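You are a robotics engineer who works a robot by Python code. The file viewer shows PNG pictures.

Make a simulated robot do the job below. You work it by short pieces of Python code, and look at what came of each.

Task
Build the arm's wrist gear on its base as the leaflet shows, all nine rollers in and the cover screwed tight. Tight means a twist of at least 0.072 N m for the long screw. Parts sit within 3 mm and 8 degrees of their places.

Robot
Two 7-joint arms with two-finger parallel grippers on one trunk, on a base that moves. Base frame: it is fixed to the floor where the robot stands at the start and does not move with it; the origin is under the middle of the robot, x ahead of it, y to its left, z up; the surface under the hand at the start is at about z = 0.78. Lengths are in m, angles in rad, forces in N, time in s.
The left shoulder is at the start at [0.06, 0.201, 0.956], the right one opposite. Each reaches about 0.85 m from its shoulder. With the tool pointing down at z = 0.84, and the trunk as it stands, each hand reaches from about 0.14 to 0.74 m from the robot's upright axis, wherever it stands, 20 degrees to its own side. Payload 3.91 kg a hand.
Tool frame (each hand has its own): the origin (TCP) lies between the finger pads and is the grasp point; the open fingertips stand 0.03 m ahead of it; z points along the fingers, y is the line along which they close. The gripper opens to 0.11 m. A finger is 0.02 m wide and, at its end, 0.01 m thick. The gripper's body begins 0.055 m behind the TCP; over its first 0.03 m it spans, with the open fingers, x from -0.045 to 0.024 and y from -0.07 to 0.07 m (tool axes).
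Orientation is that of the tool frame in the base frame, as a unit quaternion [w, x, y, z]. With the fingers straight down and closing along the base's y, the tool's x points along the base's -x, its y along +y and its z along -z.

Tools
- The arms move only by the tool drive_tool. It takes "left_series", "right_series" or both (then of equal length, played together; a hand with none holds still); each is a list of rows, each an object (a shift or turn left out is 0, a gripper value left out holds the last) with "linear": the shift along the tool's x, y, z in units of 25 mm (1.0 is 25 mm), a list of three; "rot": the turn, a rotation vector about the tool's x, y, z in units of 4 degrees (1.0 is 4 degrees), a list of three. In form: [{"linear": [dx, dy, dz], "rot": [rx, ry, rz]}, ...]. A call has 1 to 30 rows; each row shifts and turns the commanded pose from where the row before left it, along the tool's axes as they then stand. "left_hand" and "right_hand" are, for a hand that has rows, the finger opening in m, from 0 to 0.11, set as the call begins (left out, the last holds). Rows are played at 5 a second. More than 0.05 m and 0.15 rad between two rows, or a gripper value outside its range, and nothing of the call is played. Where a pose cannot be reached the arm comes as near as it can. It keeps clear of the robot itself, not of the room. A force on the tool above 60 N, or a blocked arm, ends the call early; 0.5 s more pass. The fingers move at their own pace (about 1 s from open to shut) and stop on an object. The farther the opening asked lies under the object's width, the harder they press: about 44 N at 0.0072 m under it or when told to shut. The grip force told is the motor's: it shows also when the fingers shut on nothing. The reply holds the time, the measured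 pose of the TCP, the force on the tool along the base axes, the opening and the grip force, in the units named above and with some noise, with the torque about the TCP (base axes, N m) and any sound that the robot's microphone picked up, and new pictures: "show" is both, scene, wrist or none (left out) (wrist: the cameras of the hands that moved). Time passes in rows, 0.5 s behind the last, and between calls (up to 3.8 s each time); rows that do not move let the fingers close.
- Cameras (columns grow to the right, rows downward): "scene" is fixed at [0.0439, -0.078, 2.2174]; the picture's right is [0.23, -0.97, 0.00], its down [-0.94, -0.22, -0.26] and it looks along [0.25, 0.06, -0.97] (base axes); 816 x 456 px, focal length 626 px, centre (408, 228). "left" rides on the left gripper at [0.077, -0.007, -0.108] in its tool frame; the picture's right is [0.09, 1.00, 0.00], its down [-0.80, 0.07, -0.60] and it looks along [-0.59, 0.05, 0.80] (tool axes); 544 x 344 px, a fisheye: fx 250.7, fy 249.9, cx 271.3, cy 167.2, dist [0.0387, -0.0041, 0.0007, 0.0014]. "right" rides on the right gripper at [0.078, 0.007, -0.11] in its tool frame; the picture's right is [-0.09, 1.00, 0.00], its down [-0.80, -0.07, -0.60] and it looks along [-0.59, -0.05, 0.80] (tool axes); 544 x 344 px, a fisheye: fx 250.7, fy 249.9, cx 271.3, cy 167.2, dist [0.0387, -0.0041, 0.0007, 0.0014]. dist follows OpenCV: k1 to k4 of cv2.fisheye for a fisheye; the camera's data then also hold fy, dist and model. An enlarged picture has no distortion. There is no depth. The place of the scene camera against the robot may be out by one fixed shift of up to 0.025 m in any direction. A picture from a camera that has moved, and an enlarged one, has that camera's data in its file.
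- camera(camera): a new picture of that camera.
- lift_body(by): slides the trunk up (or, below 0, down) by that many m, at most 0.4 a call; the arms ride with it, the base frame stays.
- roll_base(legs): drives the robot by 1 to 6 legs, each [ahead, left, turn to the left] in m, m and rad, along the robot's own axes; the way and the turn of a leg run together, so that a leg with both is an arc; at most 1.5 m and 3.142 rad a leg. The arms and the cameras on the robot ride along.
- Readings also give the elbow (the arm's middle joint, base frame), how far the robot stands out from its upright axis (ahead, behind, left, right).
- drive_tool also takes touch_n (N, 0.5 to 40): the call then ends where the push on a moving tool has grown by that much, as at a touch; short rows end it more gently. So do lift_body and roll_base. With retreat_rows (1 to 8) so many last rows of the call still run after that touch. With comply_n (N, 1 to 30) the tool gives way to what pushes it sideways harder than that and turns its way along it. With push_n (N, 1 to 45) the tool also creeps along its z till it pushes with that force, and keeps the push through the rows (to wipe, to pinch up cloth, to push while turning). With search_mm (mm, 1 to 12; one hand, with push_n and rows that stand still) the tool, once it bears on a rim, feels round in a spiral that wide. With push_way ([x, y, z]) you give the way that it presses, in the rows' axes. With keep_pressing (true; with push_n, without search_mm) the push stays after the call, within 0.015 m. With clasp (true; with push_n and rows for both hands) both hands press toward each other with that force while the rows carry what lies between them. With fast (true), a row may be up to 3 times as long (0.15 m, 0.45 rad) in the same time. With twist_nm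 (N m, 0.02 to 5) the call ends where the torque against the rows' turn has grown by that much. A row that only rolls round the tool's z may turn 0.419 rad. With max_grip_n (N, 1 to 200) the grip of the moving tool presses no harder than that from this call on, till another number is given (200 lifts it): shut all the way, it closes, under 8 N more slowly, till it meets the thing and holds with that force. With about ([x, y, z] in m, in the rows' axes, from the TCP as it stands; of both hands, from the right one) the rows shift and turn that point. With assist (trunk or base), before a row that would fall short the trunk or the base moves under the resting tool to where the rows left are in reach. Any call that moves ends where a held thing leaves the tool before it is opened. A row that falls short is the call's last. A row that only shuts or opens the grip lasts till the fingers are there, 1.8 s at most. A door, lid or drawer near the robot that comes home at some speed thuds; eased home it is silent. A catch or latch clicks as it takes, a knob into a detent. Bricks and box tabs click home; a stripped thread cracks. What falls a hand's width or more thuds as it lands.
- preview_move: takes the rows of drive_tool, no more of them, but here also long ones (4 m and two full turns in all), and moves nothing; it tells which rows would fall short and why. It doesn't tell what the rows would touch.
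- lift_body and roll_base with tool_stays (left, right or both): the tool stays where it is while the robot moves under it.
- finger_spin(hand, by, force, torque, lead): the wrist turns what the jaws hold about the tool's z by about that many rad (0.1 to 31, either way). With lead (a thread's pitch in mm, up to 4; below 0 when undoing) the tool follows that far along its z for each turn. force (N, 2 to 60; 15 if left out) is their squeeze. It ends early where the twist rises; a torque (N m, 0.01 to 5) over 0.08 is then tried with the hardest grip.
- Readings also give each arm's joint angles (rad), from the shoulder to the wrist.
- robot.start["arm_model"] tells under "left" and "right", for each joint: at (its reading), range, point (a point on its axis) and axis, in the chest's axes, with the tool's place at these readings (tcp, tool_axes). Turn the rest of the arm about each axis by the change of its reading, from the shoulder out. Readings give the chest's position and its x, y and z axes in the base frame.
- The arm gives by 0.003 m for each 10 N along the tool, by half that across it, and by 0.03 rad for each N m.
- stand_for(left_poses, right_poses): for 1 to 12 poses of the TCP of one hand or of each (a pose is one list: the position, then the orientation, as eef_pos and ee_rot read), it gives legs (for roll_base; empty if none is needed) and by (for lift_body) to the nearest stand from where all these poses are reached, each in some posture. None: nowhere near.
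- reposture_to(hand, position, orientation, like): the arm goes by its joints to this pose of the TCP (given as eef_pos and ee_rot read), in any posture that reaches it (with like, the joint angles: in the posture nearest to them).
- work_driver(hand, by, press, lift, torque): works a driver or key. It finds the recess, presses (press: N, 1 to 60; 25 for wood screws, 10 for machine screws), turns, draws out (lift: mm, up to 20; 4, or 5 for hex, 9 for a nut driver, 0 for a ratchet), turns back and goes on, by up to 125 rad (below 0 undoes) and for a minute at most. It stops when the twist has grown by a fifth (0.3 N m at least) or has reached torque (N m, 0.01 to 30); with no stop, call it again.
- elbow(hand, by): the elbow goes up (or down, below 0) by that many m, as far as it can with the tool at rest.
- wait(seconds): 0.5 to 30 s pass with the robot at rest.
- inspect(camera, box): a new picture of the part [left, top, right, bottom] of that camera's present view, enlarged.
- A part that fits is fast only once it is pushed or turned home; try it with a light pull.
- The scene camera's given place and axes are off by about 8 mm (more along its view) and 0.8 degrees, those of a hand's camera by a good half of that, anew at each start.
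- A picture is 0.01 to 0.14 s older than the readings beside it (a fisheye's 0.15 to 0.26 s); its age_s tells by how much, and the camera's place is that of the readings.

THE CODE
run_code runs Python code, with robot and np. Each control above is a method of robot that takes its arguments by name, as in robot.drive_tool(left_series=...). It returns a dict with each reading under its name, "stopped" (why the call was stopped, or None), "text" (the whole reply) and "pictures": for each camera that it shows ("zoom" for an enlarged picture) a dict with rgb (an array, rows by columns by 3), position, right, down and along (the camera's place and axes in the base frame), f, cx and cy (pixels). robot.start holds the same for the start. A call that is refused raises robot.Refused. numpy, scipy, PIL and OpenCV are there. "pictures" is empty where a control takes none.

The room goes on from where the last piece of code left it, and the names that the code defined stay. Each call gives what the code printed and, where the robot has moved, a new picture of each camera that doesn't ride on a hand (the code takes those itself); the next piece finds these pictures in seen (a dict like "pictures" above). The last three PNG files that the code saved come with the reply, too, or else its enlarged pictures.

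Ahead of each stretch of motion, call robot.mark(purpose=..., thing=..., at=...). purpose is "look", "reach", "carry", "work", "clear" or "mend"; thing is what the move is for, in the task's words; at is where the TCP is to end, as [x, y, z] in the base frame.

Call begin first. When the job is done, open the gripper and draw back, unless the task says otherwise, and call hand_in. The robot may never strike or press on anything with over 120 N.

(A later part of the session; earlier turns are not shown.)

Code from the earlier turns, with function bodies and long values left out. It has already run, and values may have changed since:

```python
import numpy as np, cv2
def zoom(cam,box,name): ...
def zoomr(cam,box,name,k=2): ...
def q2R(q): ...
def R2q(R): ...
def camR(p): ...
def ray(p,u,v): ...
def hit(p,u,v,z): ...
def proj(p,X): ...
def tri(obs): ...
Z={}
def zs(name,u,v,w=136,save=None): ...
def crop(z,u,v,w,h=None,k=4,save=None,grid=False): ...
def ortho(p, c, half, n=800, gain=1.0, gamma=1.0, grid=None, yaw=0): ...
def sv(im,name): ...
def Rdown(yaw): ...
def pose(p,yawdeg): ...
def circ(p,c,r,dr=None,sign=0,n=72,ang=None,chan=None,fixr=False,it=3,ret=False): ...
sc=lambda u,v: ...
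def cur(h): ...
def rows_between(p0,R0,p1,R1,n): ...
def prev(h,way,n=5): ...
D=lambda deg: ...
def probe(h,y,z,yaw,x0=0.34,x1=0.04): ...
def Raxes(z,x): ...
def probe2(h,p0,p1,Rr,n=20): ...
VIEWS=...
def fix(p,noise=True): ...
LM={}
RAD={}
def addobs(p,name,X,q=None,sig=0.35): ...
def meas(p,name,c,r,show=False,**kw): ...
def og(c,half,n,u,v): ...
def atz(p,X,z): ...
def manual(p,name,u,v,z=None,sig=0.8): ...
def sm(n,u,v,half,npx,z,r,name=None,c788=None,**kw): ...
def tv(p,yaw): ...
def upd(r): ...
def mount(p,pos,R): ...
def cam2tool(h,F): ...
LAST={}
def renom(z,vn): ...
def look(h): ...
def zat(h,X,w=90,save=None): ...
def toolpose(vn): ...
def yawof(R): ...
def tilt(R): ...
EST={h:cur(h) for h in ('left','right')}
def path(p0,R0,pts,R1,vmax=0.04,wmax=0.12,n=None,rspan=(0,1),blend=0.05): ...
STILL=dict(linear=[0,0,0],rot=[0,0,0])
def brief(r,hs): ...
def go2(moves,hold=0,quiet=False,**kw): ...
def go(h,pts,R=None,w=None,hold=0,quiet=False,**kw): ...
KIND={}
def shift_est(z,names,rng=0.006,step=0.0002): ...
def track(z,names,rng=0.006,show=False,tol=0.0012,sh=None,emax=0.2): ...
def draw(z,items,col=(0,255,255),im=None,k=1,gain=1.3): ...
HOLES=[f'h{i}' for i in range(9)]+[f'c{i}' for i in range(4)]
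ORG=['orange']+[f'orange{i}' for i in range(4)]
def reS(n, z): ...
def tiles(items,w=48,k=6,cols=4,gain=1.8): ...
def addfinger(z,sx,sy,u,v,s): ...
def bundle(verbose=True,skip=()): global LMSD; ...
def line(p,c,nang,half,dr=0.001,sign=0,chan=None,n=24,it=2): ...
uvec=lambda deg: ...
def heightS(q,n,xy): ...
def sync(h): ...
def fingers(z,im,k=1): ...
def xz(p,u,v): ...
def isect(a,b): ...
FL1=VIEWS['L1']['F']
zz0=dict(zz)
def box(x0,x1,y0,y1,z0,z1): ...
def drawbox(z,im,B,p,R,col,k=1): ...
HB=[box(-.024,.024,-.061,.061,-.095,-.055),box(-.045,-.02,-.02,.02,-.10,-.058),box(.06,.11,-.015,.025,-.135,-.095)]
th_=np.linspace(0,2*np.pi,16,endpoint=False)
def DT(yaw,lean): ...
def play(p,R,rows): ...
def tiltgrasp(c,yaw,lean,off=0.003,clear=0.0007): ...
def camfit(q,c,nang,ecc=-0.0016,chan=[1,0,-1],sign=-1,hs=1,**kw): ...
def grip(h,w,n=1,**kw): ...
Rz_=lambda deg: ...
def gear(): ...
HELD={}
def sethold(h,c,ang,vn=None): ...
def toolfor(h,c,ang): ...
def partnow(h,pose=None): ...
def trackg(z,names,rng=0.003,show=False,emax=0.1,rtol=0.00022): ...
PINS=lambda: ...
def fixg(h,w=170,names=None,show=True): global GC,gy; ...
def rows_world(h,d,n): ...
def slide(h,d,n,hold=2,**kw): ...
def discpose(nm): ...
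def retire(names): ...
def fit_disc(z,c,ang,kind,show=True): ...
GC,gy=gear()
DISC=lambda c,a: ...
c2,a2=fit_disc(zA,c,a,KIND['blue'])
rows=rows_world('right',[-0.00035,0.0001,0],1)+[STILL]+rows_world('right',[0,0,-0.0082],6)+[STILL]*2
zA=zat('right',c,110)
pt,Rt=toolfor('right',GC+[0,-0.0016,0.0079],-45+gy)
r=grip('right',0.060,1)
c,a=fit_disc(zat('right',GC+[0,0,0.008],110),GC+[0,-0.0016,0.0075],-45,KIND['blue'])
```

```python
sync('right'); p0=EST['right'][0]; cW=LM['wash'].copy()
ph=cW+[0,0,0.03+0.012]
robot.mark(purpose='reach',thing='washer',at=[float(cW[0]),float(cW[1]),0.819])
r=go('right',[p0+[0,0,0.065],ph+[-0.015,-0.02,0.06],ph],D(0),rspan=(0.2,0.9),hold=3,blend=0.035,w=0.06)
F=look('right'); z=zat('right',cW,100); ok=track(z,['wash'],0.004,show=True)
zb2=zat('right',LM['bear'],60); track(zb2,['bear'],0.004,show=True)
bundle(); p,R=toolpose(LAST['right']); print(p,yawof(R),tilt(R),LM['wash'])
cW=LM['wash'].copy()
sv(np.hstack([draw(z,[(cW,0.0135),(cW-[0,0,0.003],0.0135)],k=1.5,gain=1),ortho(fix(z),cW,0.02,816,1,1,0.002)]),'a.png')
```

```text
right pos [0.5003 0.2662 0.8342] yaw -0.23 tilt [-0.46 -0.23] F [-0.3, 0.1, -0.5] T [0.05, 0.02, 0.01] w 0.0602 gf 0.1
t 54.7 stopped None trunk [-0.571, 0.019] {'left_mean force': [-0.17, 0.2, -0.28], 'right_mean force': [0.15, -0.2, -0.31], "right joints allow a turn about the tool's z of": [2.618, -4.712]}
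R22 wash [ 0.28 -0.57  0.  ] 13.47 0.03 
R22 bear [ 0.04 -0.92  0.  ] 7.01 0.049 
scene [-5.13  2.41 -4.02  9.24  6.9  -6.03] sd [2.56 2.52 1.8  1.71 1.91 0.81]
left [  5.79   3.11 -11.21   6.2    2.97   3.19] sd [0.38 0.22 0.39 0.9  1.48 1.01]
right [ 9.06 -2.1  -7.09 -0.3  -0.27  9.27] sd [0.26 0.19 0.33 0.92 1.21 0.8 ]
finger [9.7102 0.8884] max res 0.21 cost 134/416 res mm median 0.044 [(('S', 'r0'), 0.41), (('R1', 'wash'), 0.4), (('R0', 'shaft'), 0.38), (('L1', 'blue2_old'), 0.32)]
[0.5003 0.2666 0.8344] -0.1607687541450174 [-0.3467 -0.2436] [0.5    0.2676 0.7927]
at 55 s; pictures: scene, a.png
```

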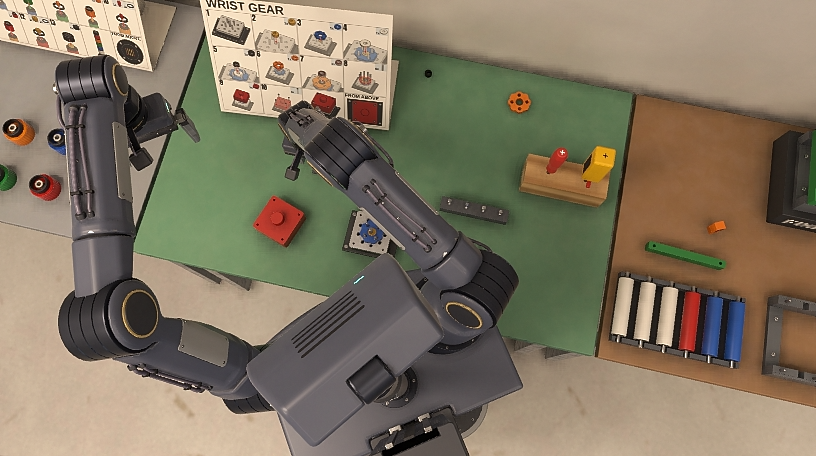

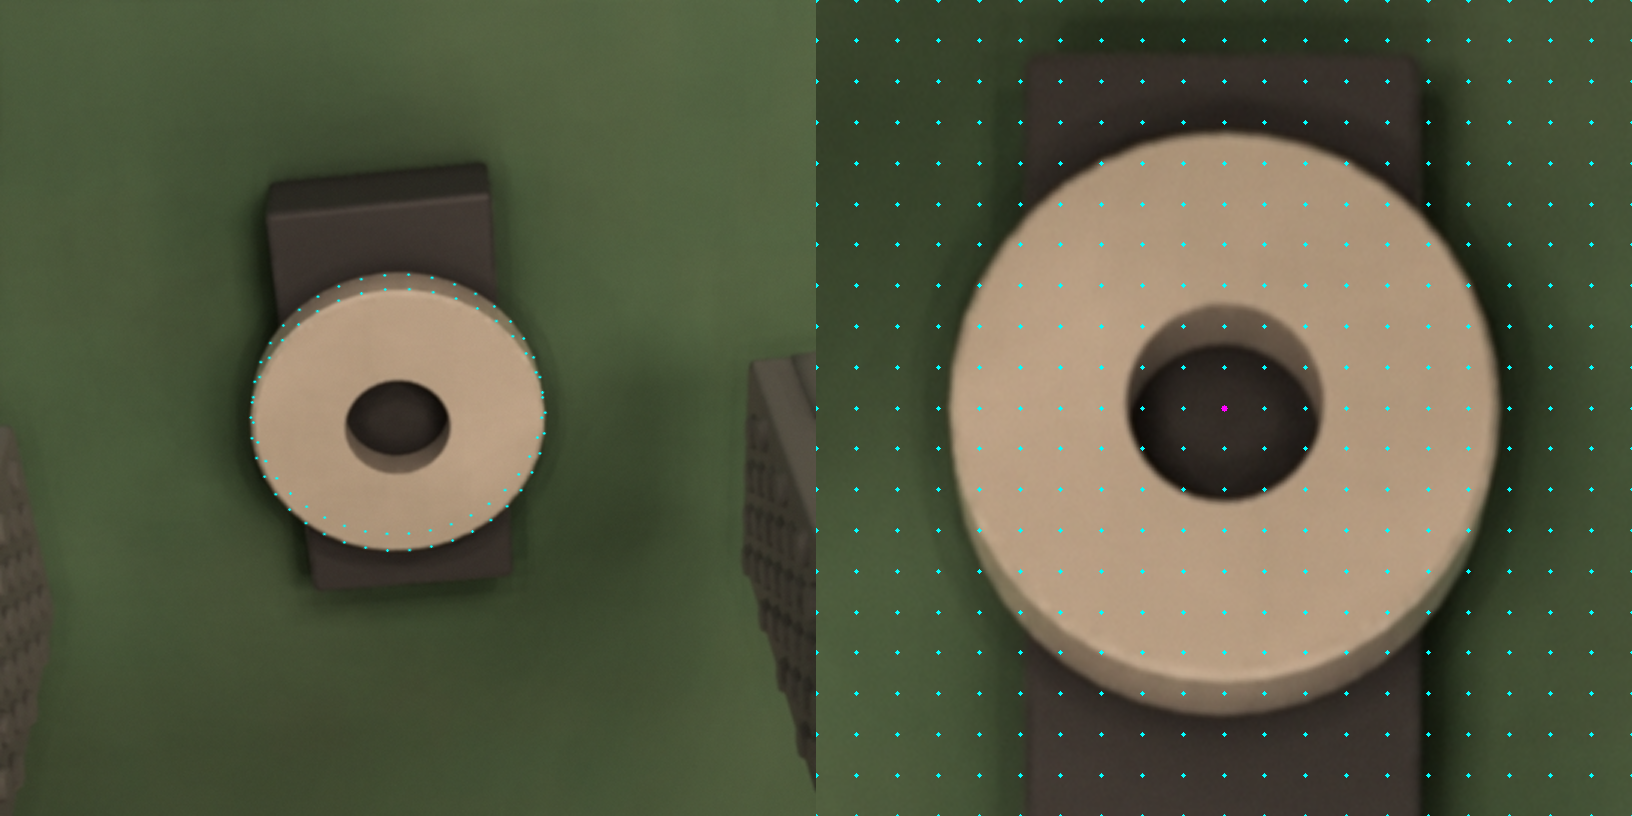

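```python
sync('right')
r=go('right',[[cW[0]+0.0001,cW[1]-0.0003,cW[2]-0.0034-0.0012+0.03]],D(0),n=4,w=0.036,hold=2,touch_n=4)
F=look('right'); z=zat('right',cW,90); ok=track(z,['wash'],0.003,show=True)
zb2=zat('right',LM['bear'],60); track(zb2,['bear'],0.003,show=True); bundle(False)
p,R=toolpose(LAST['right']); print(p,yawof(R),tilt(R),R.T@(LM['wash']-p)*1e3)
def fit_round(z,c,r,show=True,**kw):
    q=fix(z); c=np.array(c,float)
    for it in range(3):
        cc,rr,e=circ(q,c,r,dr=0.0008,**kw); c=q['position']+(cc-q['position'])*r/rr
    p,R=toolpose(z['view'])
    if show: print('round in tool',(R.T@(c-p)*1e3).round(2),round(e,3))
    return c
fit_round(z,LM['wash'],0.01347,sign=-1)
sv(fingers(z,draw(z,ok,k=1.5,gain=1),1.5),'a.png')
```

```text
right pos [0.5015 0.2666 0.8177] yaw 0.23 tilt [-0.11 -0.11] F [-0.1, -0.6, 0.7] T [-0.03, 0.01, -0.02] w 0.0362 gf 0.0
t 56.2 stopped None trunk [-0.571, 0.019] {'left_mean force': [-0.26, 0.12, -0.06], 'right_mean force': [0.1, 0.06, -0.18], "right joints allow a turn about the tool's z of": [2.618, -4.712]}
R23 wash [ 0.77 -0.95  0.  ] 13.48 0.032 
R23 bear [ 1.63 -2.03  0.  ] 7.07 0.07 
[0.5005 0.2675 0.8177] 0.08849872188584611 [ 0.0233 -0.0271] [ 0.4643  0.0372 24.9132]
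round in tool [ 0.15  0.02 25.5 ] 0.028
at 56 s; pictures: scene, a.png
```

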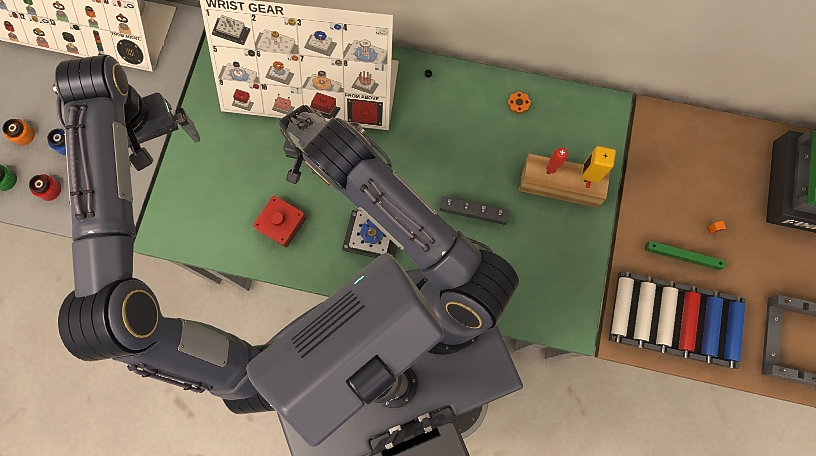

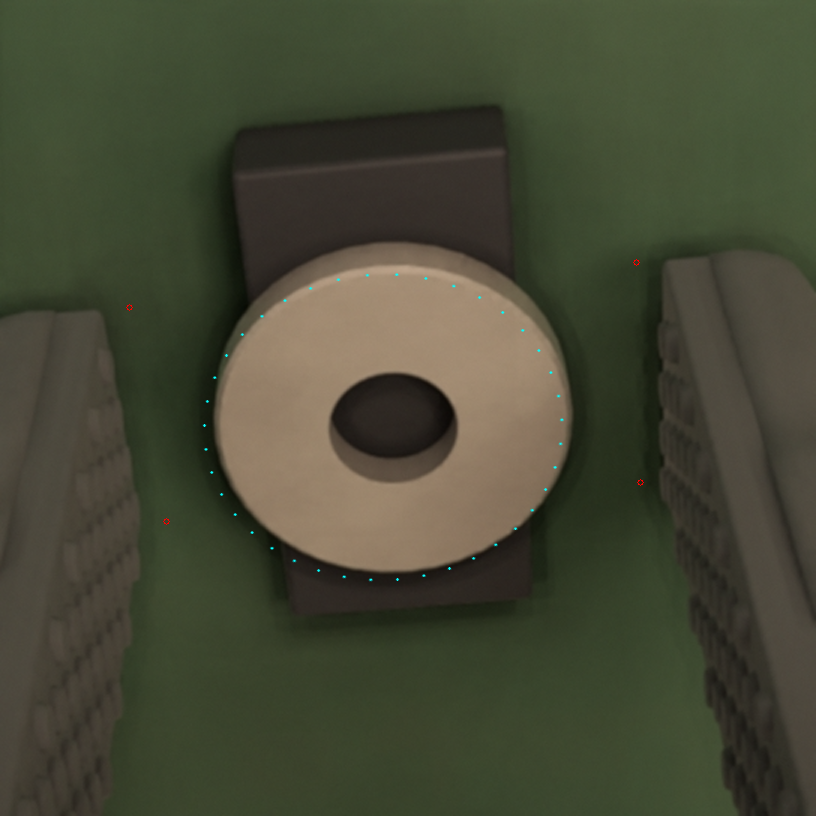

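```python
sync('right')
r=grip('right',0.0,1,max_grip_n=20)
F=look('right'); z=zat('right',cW,90); retire(['wash'])
c=fit_round(z,cW,0.01347,sign=-1); sethold('right',c,0); HELD['right']=(HELD['right'][0],D(0).T)
sv(fingers(z,draw(z,[(c,0.01347)],k=1.2,gain=1),1.2),'a.png')
assert 0.024<r['right_grip_width']<0.028
p0=EST['right'][0]; GC,gy=gear()
ph,Rh=toolfor('right',GC+[0,0,0.0034+0.030+0.010],gy)
robot.mark(purpose='carry',thing='washer',at=[float(x) for x in ph-[0,0,0.031]])
r=go('right',[p0+[0,0,0.10],ph+[0.006,0.008,0.03],ph],Rh,hold=3,blend=0.04)
z=fixg('right',190); c,a,t=partnow('right'); c=fit_round(zat('right',c,90),c,0.01347,sign=-1,ang=(100,260)); print((c-GC)*1e3)
sv(draw(z,[(LM[n],RAD[n]) for n in HOLES]+PINS()+[(c,0.01347)],k=1.6),'b.png')
```

```text
right pos [0.5016 0.2668 0.818 ] yaw 0.23 tilt [0. 0.] F [-0.1, -0.2, 1.1] T [0.04, -0.01, 0.01] w 0.0258 gf 17.4
t 57.4 stopped None trunk [-0.571, 0.019] {'left_mean force': [-0.12, -0.05, 0.04], 'right_mean force': [0.05, 0.01, 0.08], "right joints allow a turn about the tool's z of": [2.618, -4.712]}
round in tool [ 0.25 -0.04 25.4 ] 0.06
right pos [0.3599 0.0989 0.8839] yaw 0.23 tilt [0. 0.] F [-0.5, 0.3, -0.3] T [-0.01, -0.03, 0.06] w 0.0258 gf 17.2
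t 60.6 stopped None trunk [-0.571, 0.019] {'left_mean force': [0.48, -0.42, -0.01], 'right_mean force': [-0.21, -0.08, 0.21], "right joints allow a turn about the tool's z of": [3.142, -5.236]}
R25 ok ['h5', 'h6', 'h7', 'h8', 'c2', 'c3'] rej ['h0', 'h1', 'h2', 'h3', 'h4', 'c0', 'c1'] shift [-0.8  1.2  0. ]
part [ 0.68 -0.18 42.21] 0.2 [-0.16  0.09]
round in tool [-3.2  -0.28 32.12] 0.068
[ 4.1566 -0.406  35.5018]
at 61 s; pictures: scene, a.png, b.png
```

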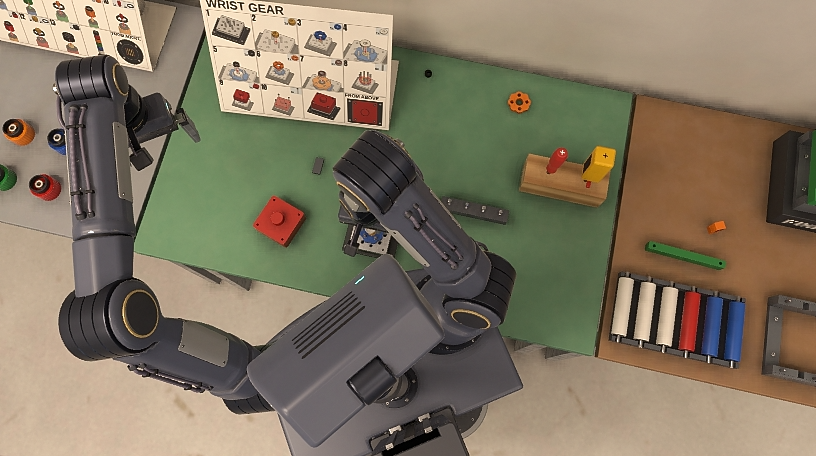

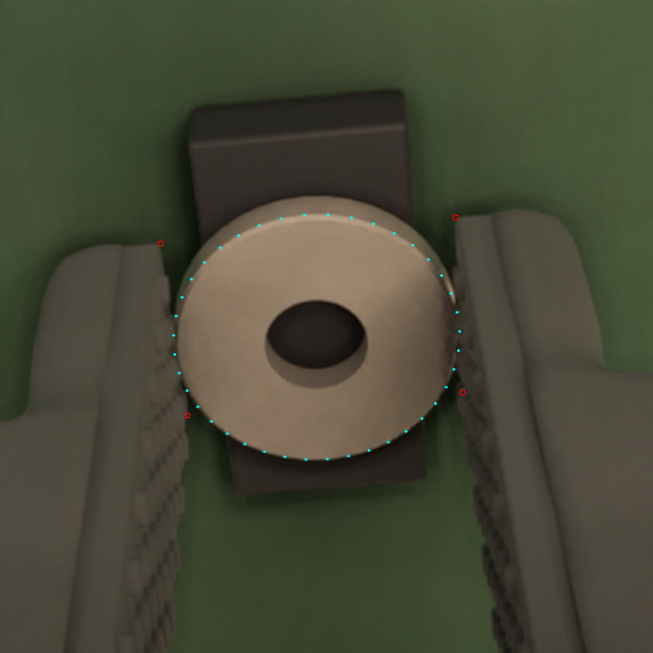

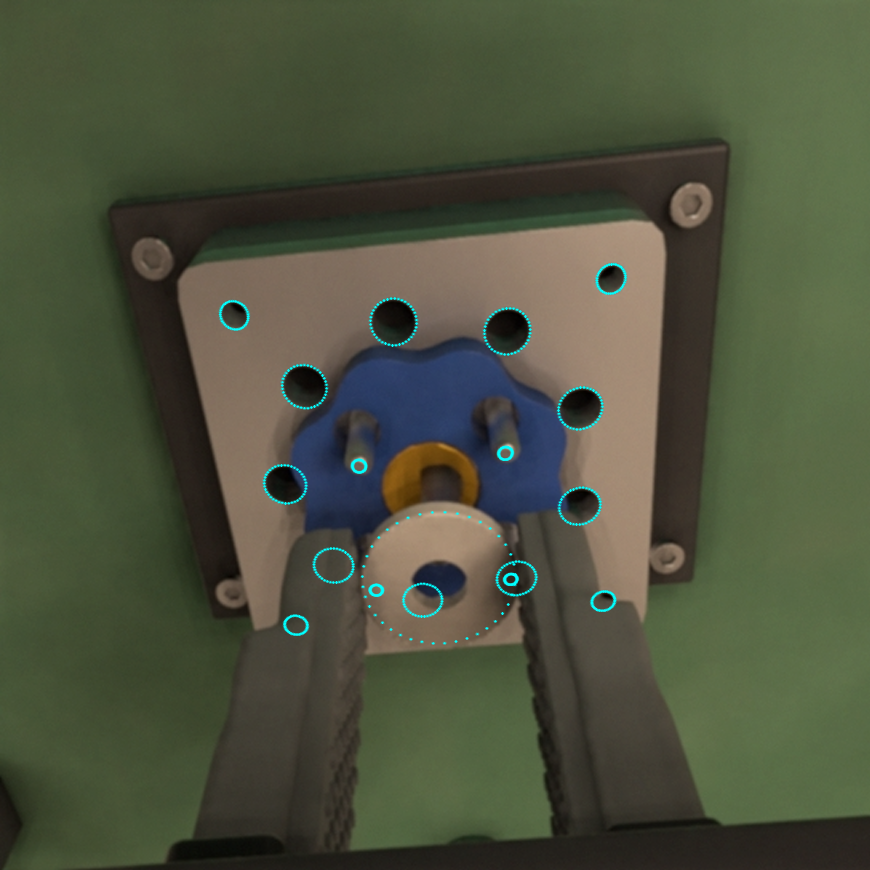

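```python
sync('right'); pt,Rt=toolfor('right',GC+[0.0002,0,0.0034+0.0322],gy)
r=go('right',[pt],Rt,n=3,hold=2)
z=fixg('right',190); c,a,t=partnow('right'); zA=zat('right',c,90)
sv(draw(zA,[(c,0.01347),(c,0.00485),(GC+[0,0,0.03],0.0044)]+PINS(),k=1.6),'a.png')
```

```text
right pos [0.3611 0.0992 0.8781] yaw -0.34 tilt [-0.11  0.46] F [-0.7, -0.5, -0.8] T [0.0, 0.04, 0.01] w 0.0258 gf 16.9
t 61.8 stopped None trunk [-0.571, 0.019] {'left_mean force': [0.05, -0.02, -0.1], 'right_mean force': [0.51, 0.2, 0.3], "right joints allow a turn about the tool's z of": [3.142, -5.236]}
R26 ok ['h5', 'h6', 'h7', 'h8', 'c2', 'c3'] rej ['h0', 'h1', 'h2', 'h3', 'h4', 'c0', 'c1'] shift [0.6 1.4 0. ]
part [ 0.38  0.28 35.33] -0.33 [ 0.08 -0.35]
at 62 s; pictures: scene, a.png
```

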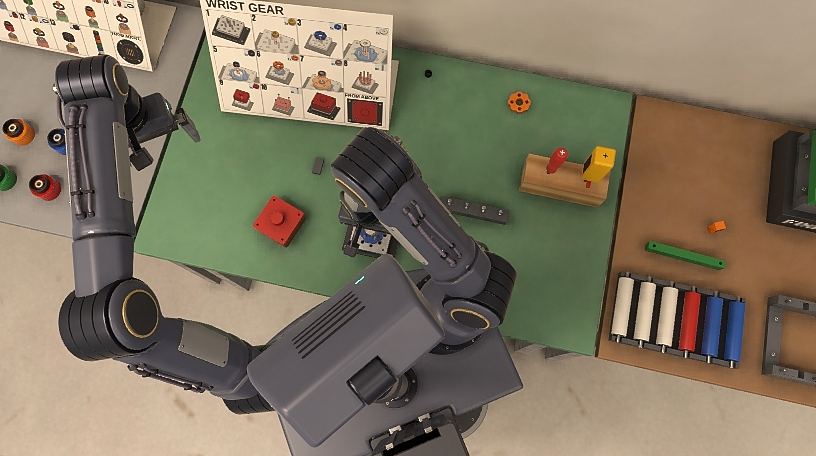

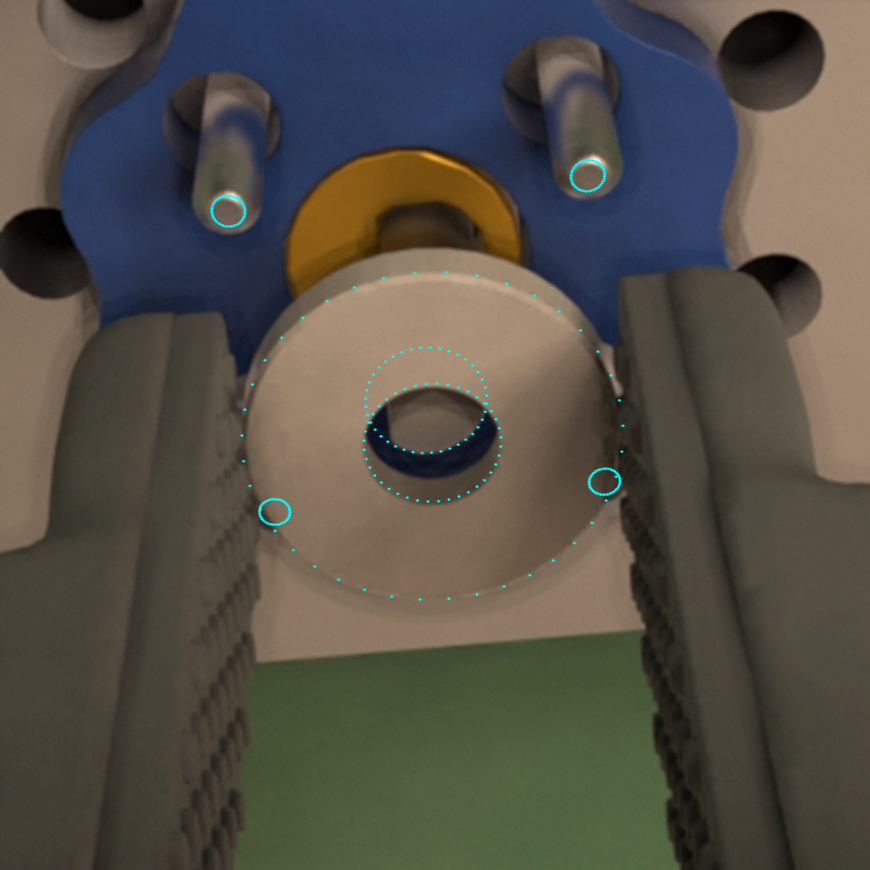

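```python
def trimdown(h,c,ang,n=5,touch=3,hold=2):
    sync(h); pt,Rt=toolfor(h,c,ang); p0,R0_=EST[h]; mid=np.array([pt[0],pt[1],p0[2]])
    rows=path(p0,R0_,[mid],Rt,n=1)+path(mid,Rt,[pt],Rt,n=n)+[STILL]*hold
    r=upd(robot.drive_tool(**{h+'_series':rows},touch_n=touch)); EST[h]=(cur(h)[0] if r['stopped'] else pt,Rt); brief(r,[h]); return r
HELD['right']=(HELD['right'][0]+[-0.00015,0,0],HELD['right'][1])
r=trimdown('right',GC+[0,0,0.028],gy,n=6)
z=fixg('right',190); c,a,t=partnow('right'); zA=zat('right',c,90)
sv(draw(zA,[(c,0.00485),(GC+[0,0,0.03],0.0044)]+PINS(),k=1.3),'a.png')
```

```text
right pos [0.3594 0.0984 0.871 ] yaw -0.34 tilt [ 0.11 -0.23] F [0.2, -0.1, 0.8] T [-0.03, 0.02, 0.05] w 0.0258 gf 17.6
t 63.8 stopped None trunk [-0.571, 0.019] {'left_mean force': [-0.28, 0.03, 0.01], 'right_mean force': [-0.27, -0.28, 0.14], "right joints allow a turn about the tool's z of": [3.142, -5.236]}
R27 ok ['h5', 'h6', 'h7', 'h8', 'c2', 'c3'] rej ['h0', 'h1', 'h2', 'h3', 'h4', 'c0', 'c1'] shift [-0.6 -0.2  0. ]
part [-0.14  0.28 28.63] -0.32 [-0.15  0.26]
at 64 s; pictures: scene, a.png
```

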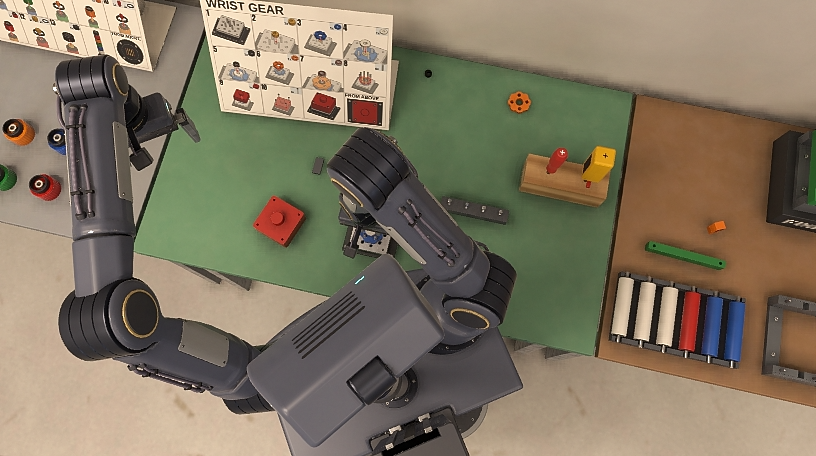

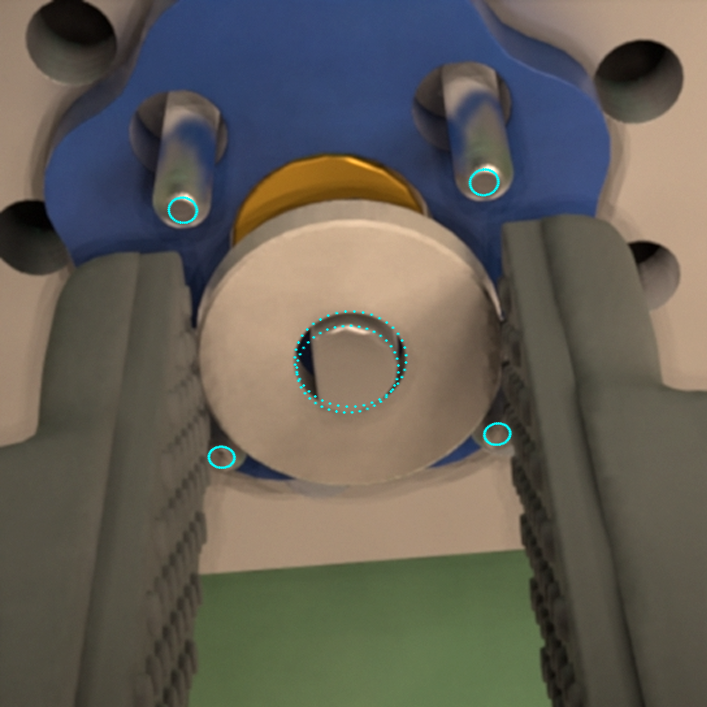

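```python
sync('right')
r=slide('right',[0.0001,-0.0002,-0.0158],8,touch_n=4)
z=fixg('right',190); c,a,t=partnow('right'); zA=zat('right',c,90)
sv(draw(zA,[(c,0.00485),(GC+[0,0,0.03],0.0044)]+PINS(),k=1.3),'a.png')
```

```text
right pos [0.3614 0.1    0.855 ] yaw -0.34 tilt [ 0.11 -0.23] F [2.2, 0.6, -0.4] T [0.05, -0.01, 0.02] w 0.0258 gf 16.9
t 66.0 stopped None trunk [-0.571, 0.019] {'left_mean force': [-0.14, 0.05, -0.12], 'right_mean force': [1.48, 0.2, 0.08], "right joints allow a turn about the tool's z of": [3.142, -5.236]}
R28 ok ['h5', 'h6', 'h7', 'h8', 'c2', 'c3'] rej ['h0', 'h1', 'h2', 'h3', 'h4', 'c0', 'c1'] shift [0.2 0.4 0. ]
part [-0.04  0.29 12.36] -0.29 [-0.13  0.22]
at 66 s; pictures: scene, a.png
```

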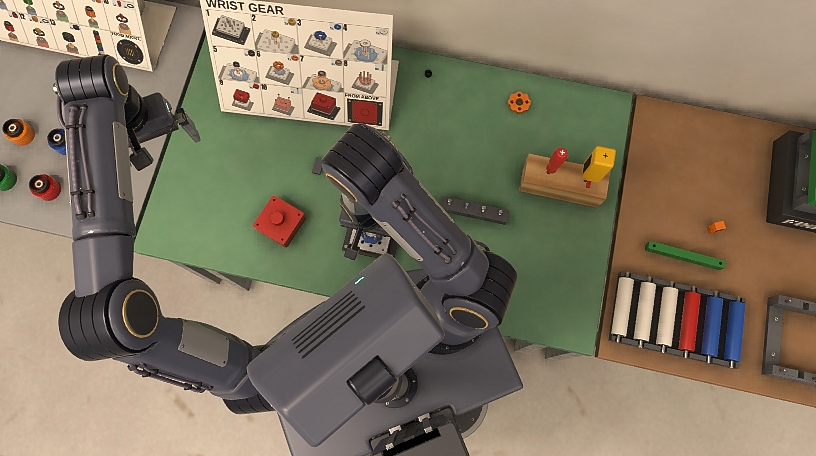

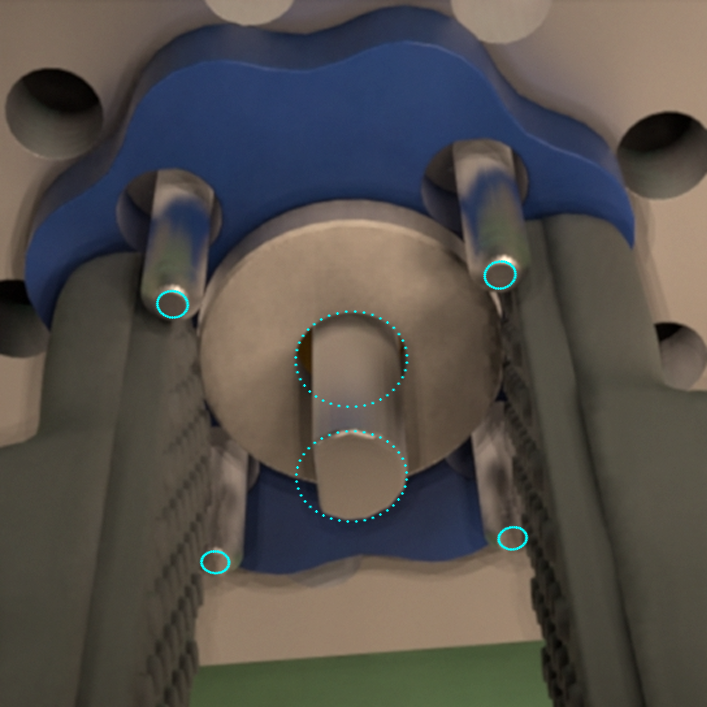

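```python
robot.mark(purpose='clear',thing='washer',at=[0.36,0.098,0.91])
sync('right'); r=grip('right',0.035,2); HELD.pop('right')
z=fixg('right',190); zA=zat('right',GC+[0,0,0.012],90)
c,rr,e=circ(fix(zA),GC+[0,0,0.0108],0.01347,dr=0.001,sign=-1,ang=(140,220),fixr=True); print((c-GC)*1e3,e)
sv(draw(zA,[(GC+[0,0,0.0108],0.01347)],k=1.2),'a.png')
reS('black',0.7884); print('black',LM['black'])
zsL=zs('leafR',400,70,200); zsL['view']='S'; sv(zsL['rgb'],'b.png')
FL=look('left'); zlL=zat('left',[0.74,0.13,0.9],130); 
p,R=toolpose(LAST['right']); zc=zat('left',p+R@[0.06,0,-0.1],50); im=draw(zc,[],k=1,gain=1.6); drawbox(zc,im,HB[2],p,R,(0,255,0))
zsc=zs('tmp',350,240,70); zsc['view']='S'; im2=draw(zsc,[],gain=1.6); drawbox(zsc,im2,HB[2],p,R,(0,255,0))
sv(np.hstack([zlL['rgb'],im,np.vstack([im2,np.zeros((88,816,3),np.uint8)])]),'c.png')
print(tri([(fix(zz0),500,393),(fix(FL1),113/1.7,468/1.7)]))
```

```text
right pos [0.361  0.0997 0.8545] yaw -0.34 tilt [ 0.11 -0.34] F [0.2, -0.1, -0.2] T [-0.02, 0.01, -0.02] w 0.0349 gf 0.0
t 67.0 stopped None trunk [-0.571, 0.019] {'left_mean force': [0.18, -0.02, -0.11], 'right_mean force': [0.72, -0.01, 0.1], "right joints allow a turn about the tool's z of": [3.142, -5.236]}
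R29 ok ['h5', 'h6', 'h7', 'h8', 'c2', 'c3'] rej ['h0', 'h1', 'h2', 'h3', 'h4', 'c0', 'c1'] shift [0.2 0.4 0. ]
[ 0.0653 -0.0516 10.8   ] 0.01884275363750812
black [0.7991 0.0602 0.7884]
(array([0.8728, 0.3056, 1.1993]), [np.float64(0.000975419111789845), np.float64(0.0009754191117900028)])
at 67 s; pictures: scene, a.png, b.png, c.png
```

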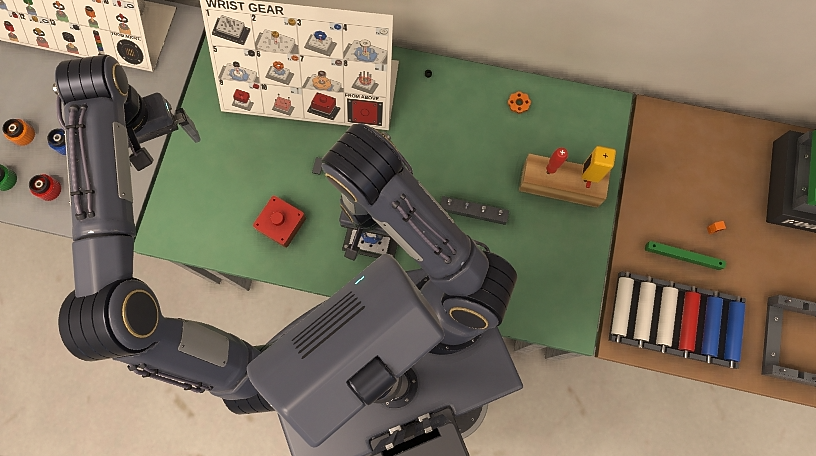

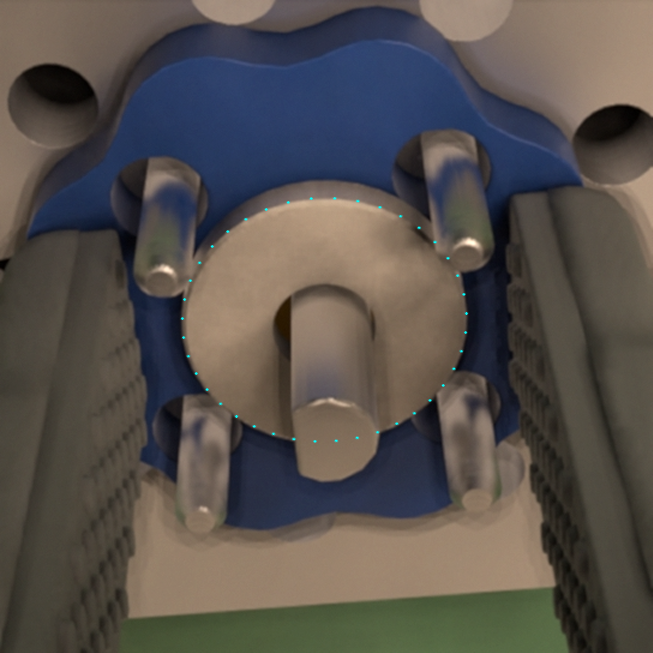

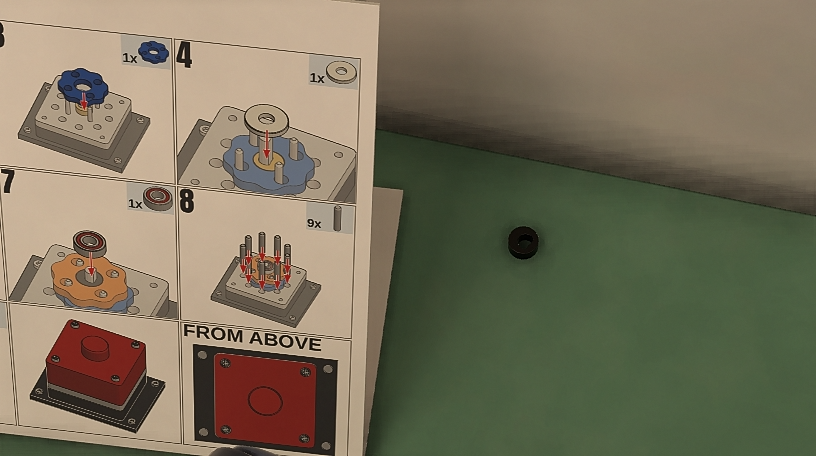

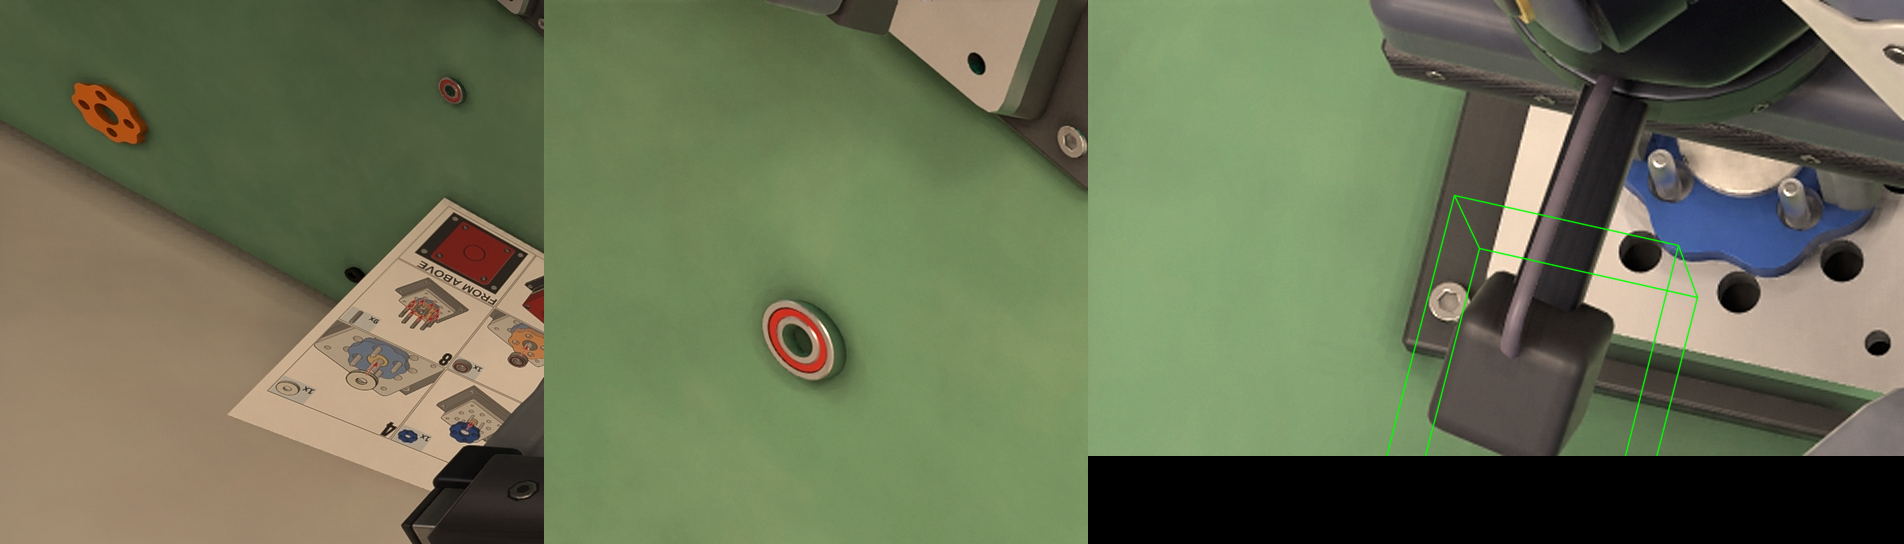

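```python
LT,e=tri([(fix(zlL),228,414),(fix(zsL),379.5,4)]); LB=hit(fix(zlL),445,198,0.783); print(LT,e,LB)
HB[2]=box(.068,.104,-.006,.024,-.137,-.097)
def dense(B,n=5):
    lo,hi=B.min(0),B.max(0); g=np.stack(np.meshgrid(*[np.linspace(lo[i],hi[i],n) for i in range(3)]),-1).reshape(-1,3); return g
HP=np.vstack([dense(B) for B in HB]+[np.stack([rr*np.cos(th_),rr*np.sin(th_),np.full(16,zz_)],1) for rr,zz_ in ((0.042,-0.10),(0.045,-0.14),(0.055,-0.17),(0.055,-0.21),(0.055,-0.25))])
LEAF=np.array([LB+(LT-LB)*t+np.array([-0.118,1,0])*s for t in np.linspace(0,1,60) for s in (0,0.01,0.02,0.04,0.07,0.1,0.15,0.2)])
from scipy.spatial import cKDTree
LK=cKDTree(LEAF)
def clear(tr): return 'wall %.3f leaflet %.3f'%(0.87-max((p+HP@R.T)[:,0].max() for p,R in tr),min(LK.query(p+HP@R.T)[0].min() for p,R in tr))
cK=LM['black'].copy(); q=fix(Z['black']); Z['black']['view']='S'
cc,rr,e=circ(q,cK,0.0093,dr=0.001,sign=1,chan=[0,1,0],ang=(-100,100)); l,a,e2=line(q,cc+uvec(-114)*0.0048,-114,0.003,dr=0.0008,sign=-1,chan=[0,1,0]); print(cc,a,e2)
sync('right'); p0=EST['right'][0]; ph=cK+[0,-0.002,0.03+0.014]
pts=[p0+[0,0,0.06],[0.56,-0.01,0.91],[0.79,0.04,0.89],ph]
rows=path(*EST['right'],pts,D(-24),rspan=(0.2,0.9),blend=0.08); tr=play(*EST['right'],rows)
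print(len(rows),clear(tr),clear([(cK+[0,0,0.0235],D(-24))])); print(robot.preview_move(right_series=rows+rows_world('right',[0,0,-0.021],1))['text'])
```

```text
[0.7782 0.1375 1.0444] [np.float64(0.00013454165967142698), np.float64(0.00013454165967145666)] [0.6302 0.1231 0.783 ]
[0.799  0.0601 0.7884] -119.04645037760534 0.05198262612065184
21 wall 0.016 leaflet 0.009 wall 0.016 leaflet 0.007
every row is in reach
at 67 s; pictures: scene
```

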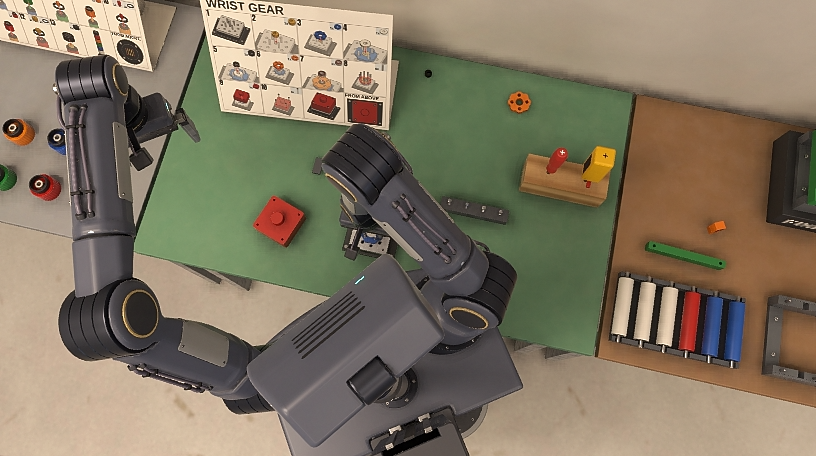

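```python
ph=cK+[0,-0.003,0.03+0.014]; pts[-1]=ph
rows=path(*EST['right'],pts,D(-19),rspan=(0.2,0.9),blend=0.08); print(clear(play(*EST['right'],rows)))
robot.mark(purpose='reach',thing='black cam',at=[0.799,0.060,0.812])
r=go('right',pts,D(-19),rspan=(0.2,0.9),blend=0.08,hold=3,w=0.032)
F=look('right'); z=zat('right',LM['orange'],60); track(z,ORG,0.005,emax=0.2); bundle(False)
z=zat('right',cK,80); Z['tk']=z; ok=track(z,['black'],0.004,show=True)
sv(np.hstack([fingers(z,draw(z,ok,k=1.4,gain=2.5),1.4)[:760,:760],ortho(fix(z),ok[0][1] if ok else cK,0.012,760,5,0.7,0.002)]),'a.png')
zsc=zs('tmp',405,75,110); sv(np.clip(zsc['rgb']*1.4,0,255).astype(np.uint8),'b.png')
```

```text
wall 0.016 leaflet 0.018
right pos [0.7989 0.0603 0.8309] yaw -18.75 tilt [-0.32  0.17] F [0.0, 0.3, -0.3] T [0.01, 0.01, -0.03] w 0.0323 gf 0.1
t 72.5 stopped None trunk [-0.571, 0.019] {'left_mean force': [0.07, 0.06, -0.16], 'right_mean force': [0.07, -0.12, -0.2], "right joints allow a turn about the tool's z of": [2.618, -3.84]}
R30 black [-0.06  0.55  0.  ] 9.18 0.066
at 73 s; pictures: scene, a.png, b.png
```

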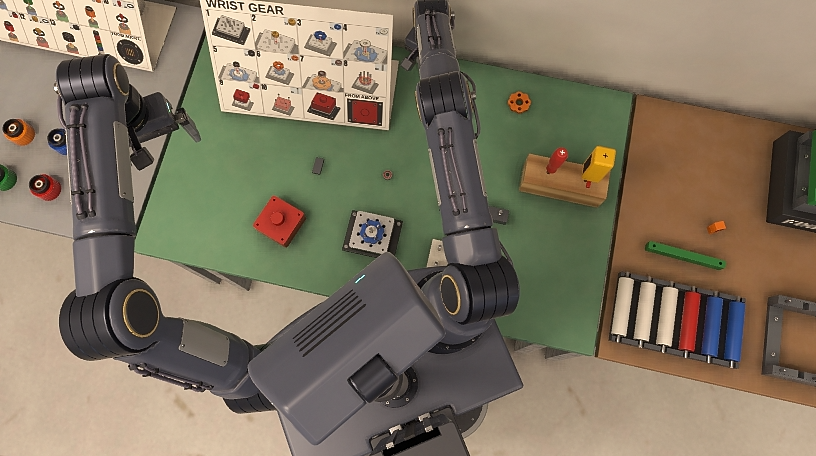

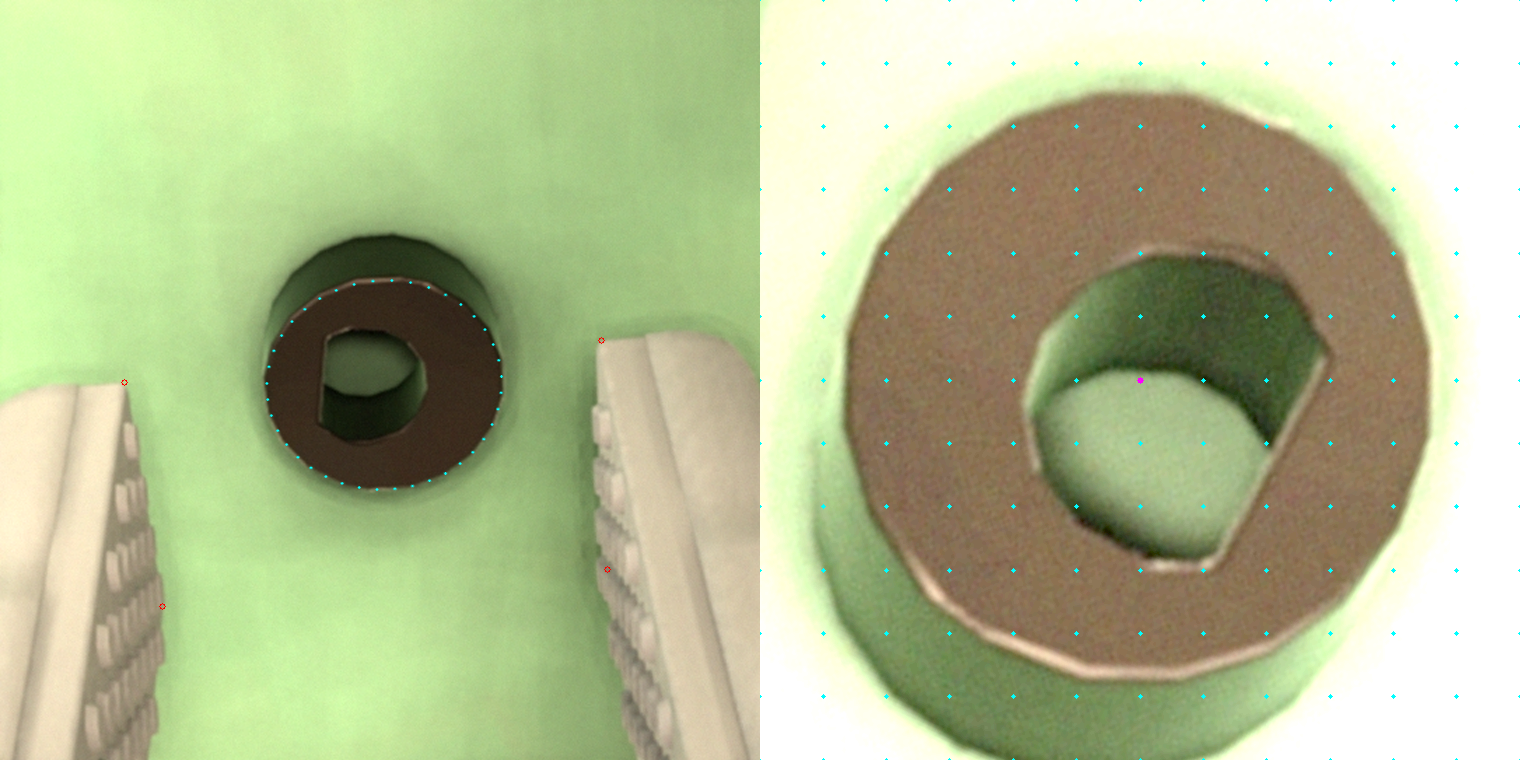

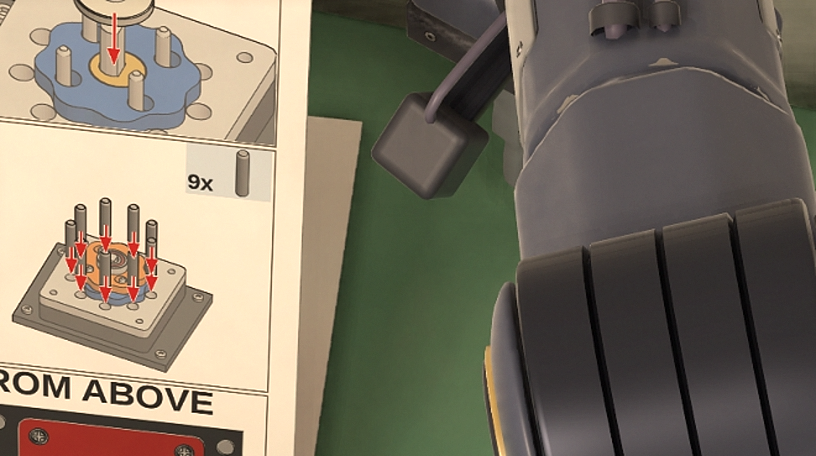

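```python
bundle(False); sync('right'); cK=LM['black'].copy(); print(cK,EST['right'][0],fit_round(Z['tk'],cK,0.00925,sign=1,chan=[0,1,0]))
r=go('right',[[cK[0],cK[1],0.7884-0.0075+0.0016+0.03]],D(-19),n=4,touch_n=4)
r=grip('right',0.0,1,max_grip_n=25)
F=look('right'); z=zat('right',LM['orange'],60); track(z,ORG,0.005,emax=0.2); bundle(False)
z=zat('right',cK,70); Z['hold']=z; retire(['black'])
def blackfit(z,c,a):
    q=fix(z)
    cc,rr,e=circ(q,c,0.0093,dr=0.0012,sign=-1,chan=[1,-1,0]); l,a,e2=line(q,cc+uvec(a)*0.0048,a,0.003,dr=0.0008,sign=1,chan=[1,-.5,0])
    hc,hr,e3=circ(q,cc+uvec(a)*0.0016,0.0049,dr=0.0008,sign=1,chan=[1,-1,0],ang=(a+65,a+295))
    print('outer',cc,round(rr*1e3,2),round(e,3),'flat',round(a,2),round((l-cc)@uvec(a)*1e3,2),round(e2,3),'hole',((hc-cc)*1e3).round(2),round(hr*1e3,2),round(e3,3)); return cc,a
cc,a=blackfit(z,[cK[0],cK[1],0.7884],-117.6); p,R=toolpose(LAST['right']); print(R.T@(cc-p)*1e3,yawof(R))
sv(np.hstack([fingers(z,draw(z,[(cc,0.0093),(cc+uvec(a)*0.0016,0.0049)],k=1.4,gain=2.5),1.4)[:760,:760],ortho(fix(z),cc,0.012,760,5,0.7,0.002)]),'a.png')
```

```text
round in tool [-0.06  1.15 43.85] 0.089
[0.8001 0.0603 0.7865] [0.7995 0.0593 0.831 ] [0.7997 0.0605 0.7872]
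right pos [0.7993 0.0593 0.8137] yaw -18.76 tilt [0.17 0.32] F [0.4, -0.4, -0.2] T [0.02, -0.02, 0.0] w 0.0323 gf 0.1
t 73.9 stopped None trunk [-0.571, 0.019] {"right joints allow a turn about the tool's z of": [2.618, -3.84]}
right pos [0.7992 0.0595 0.8137] yaw -19.23 tilt [-0.07  0.25] F [0.9, 1.5, 1.4] T [0.05, -0.04, 0.02] w 0.0178 gf 26.2
t 75.3 stopped None trunk [-0.571, 0.019] {'left_mean force': [0.13, 0.1, -0.03], 'right_mean force': [0.24, 0.1, 0.2], "right joints allow a turn about the tool's z of": [2.618, -3.84]}
outer [0.7986 0.06   0.7884] 9.36 0.058 flat -118.4 4.65 0.019 hole [-0.72 -1.4   0.  ] 4.87 0.055
[ 0.8068 -0.1343 25.7444] -19.189835541450407
at 75 s; pictures: scene, a.png
```

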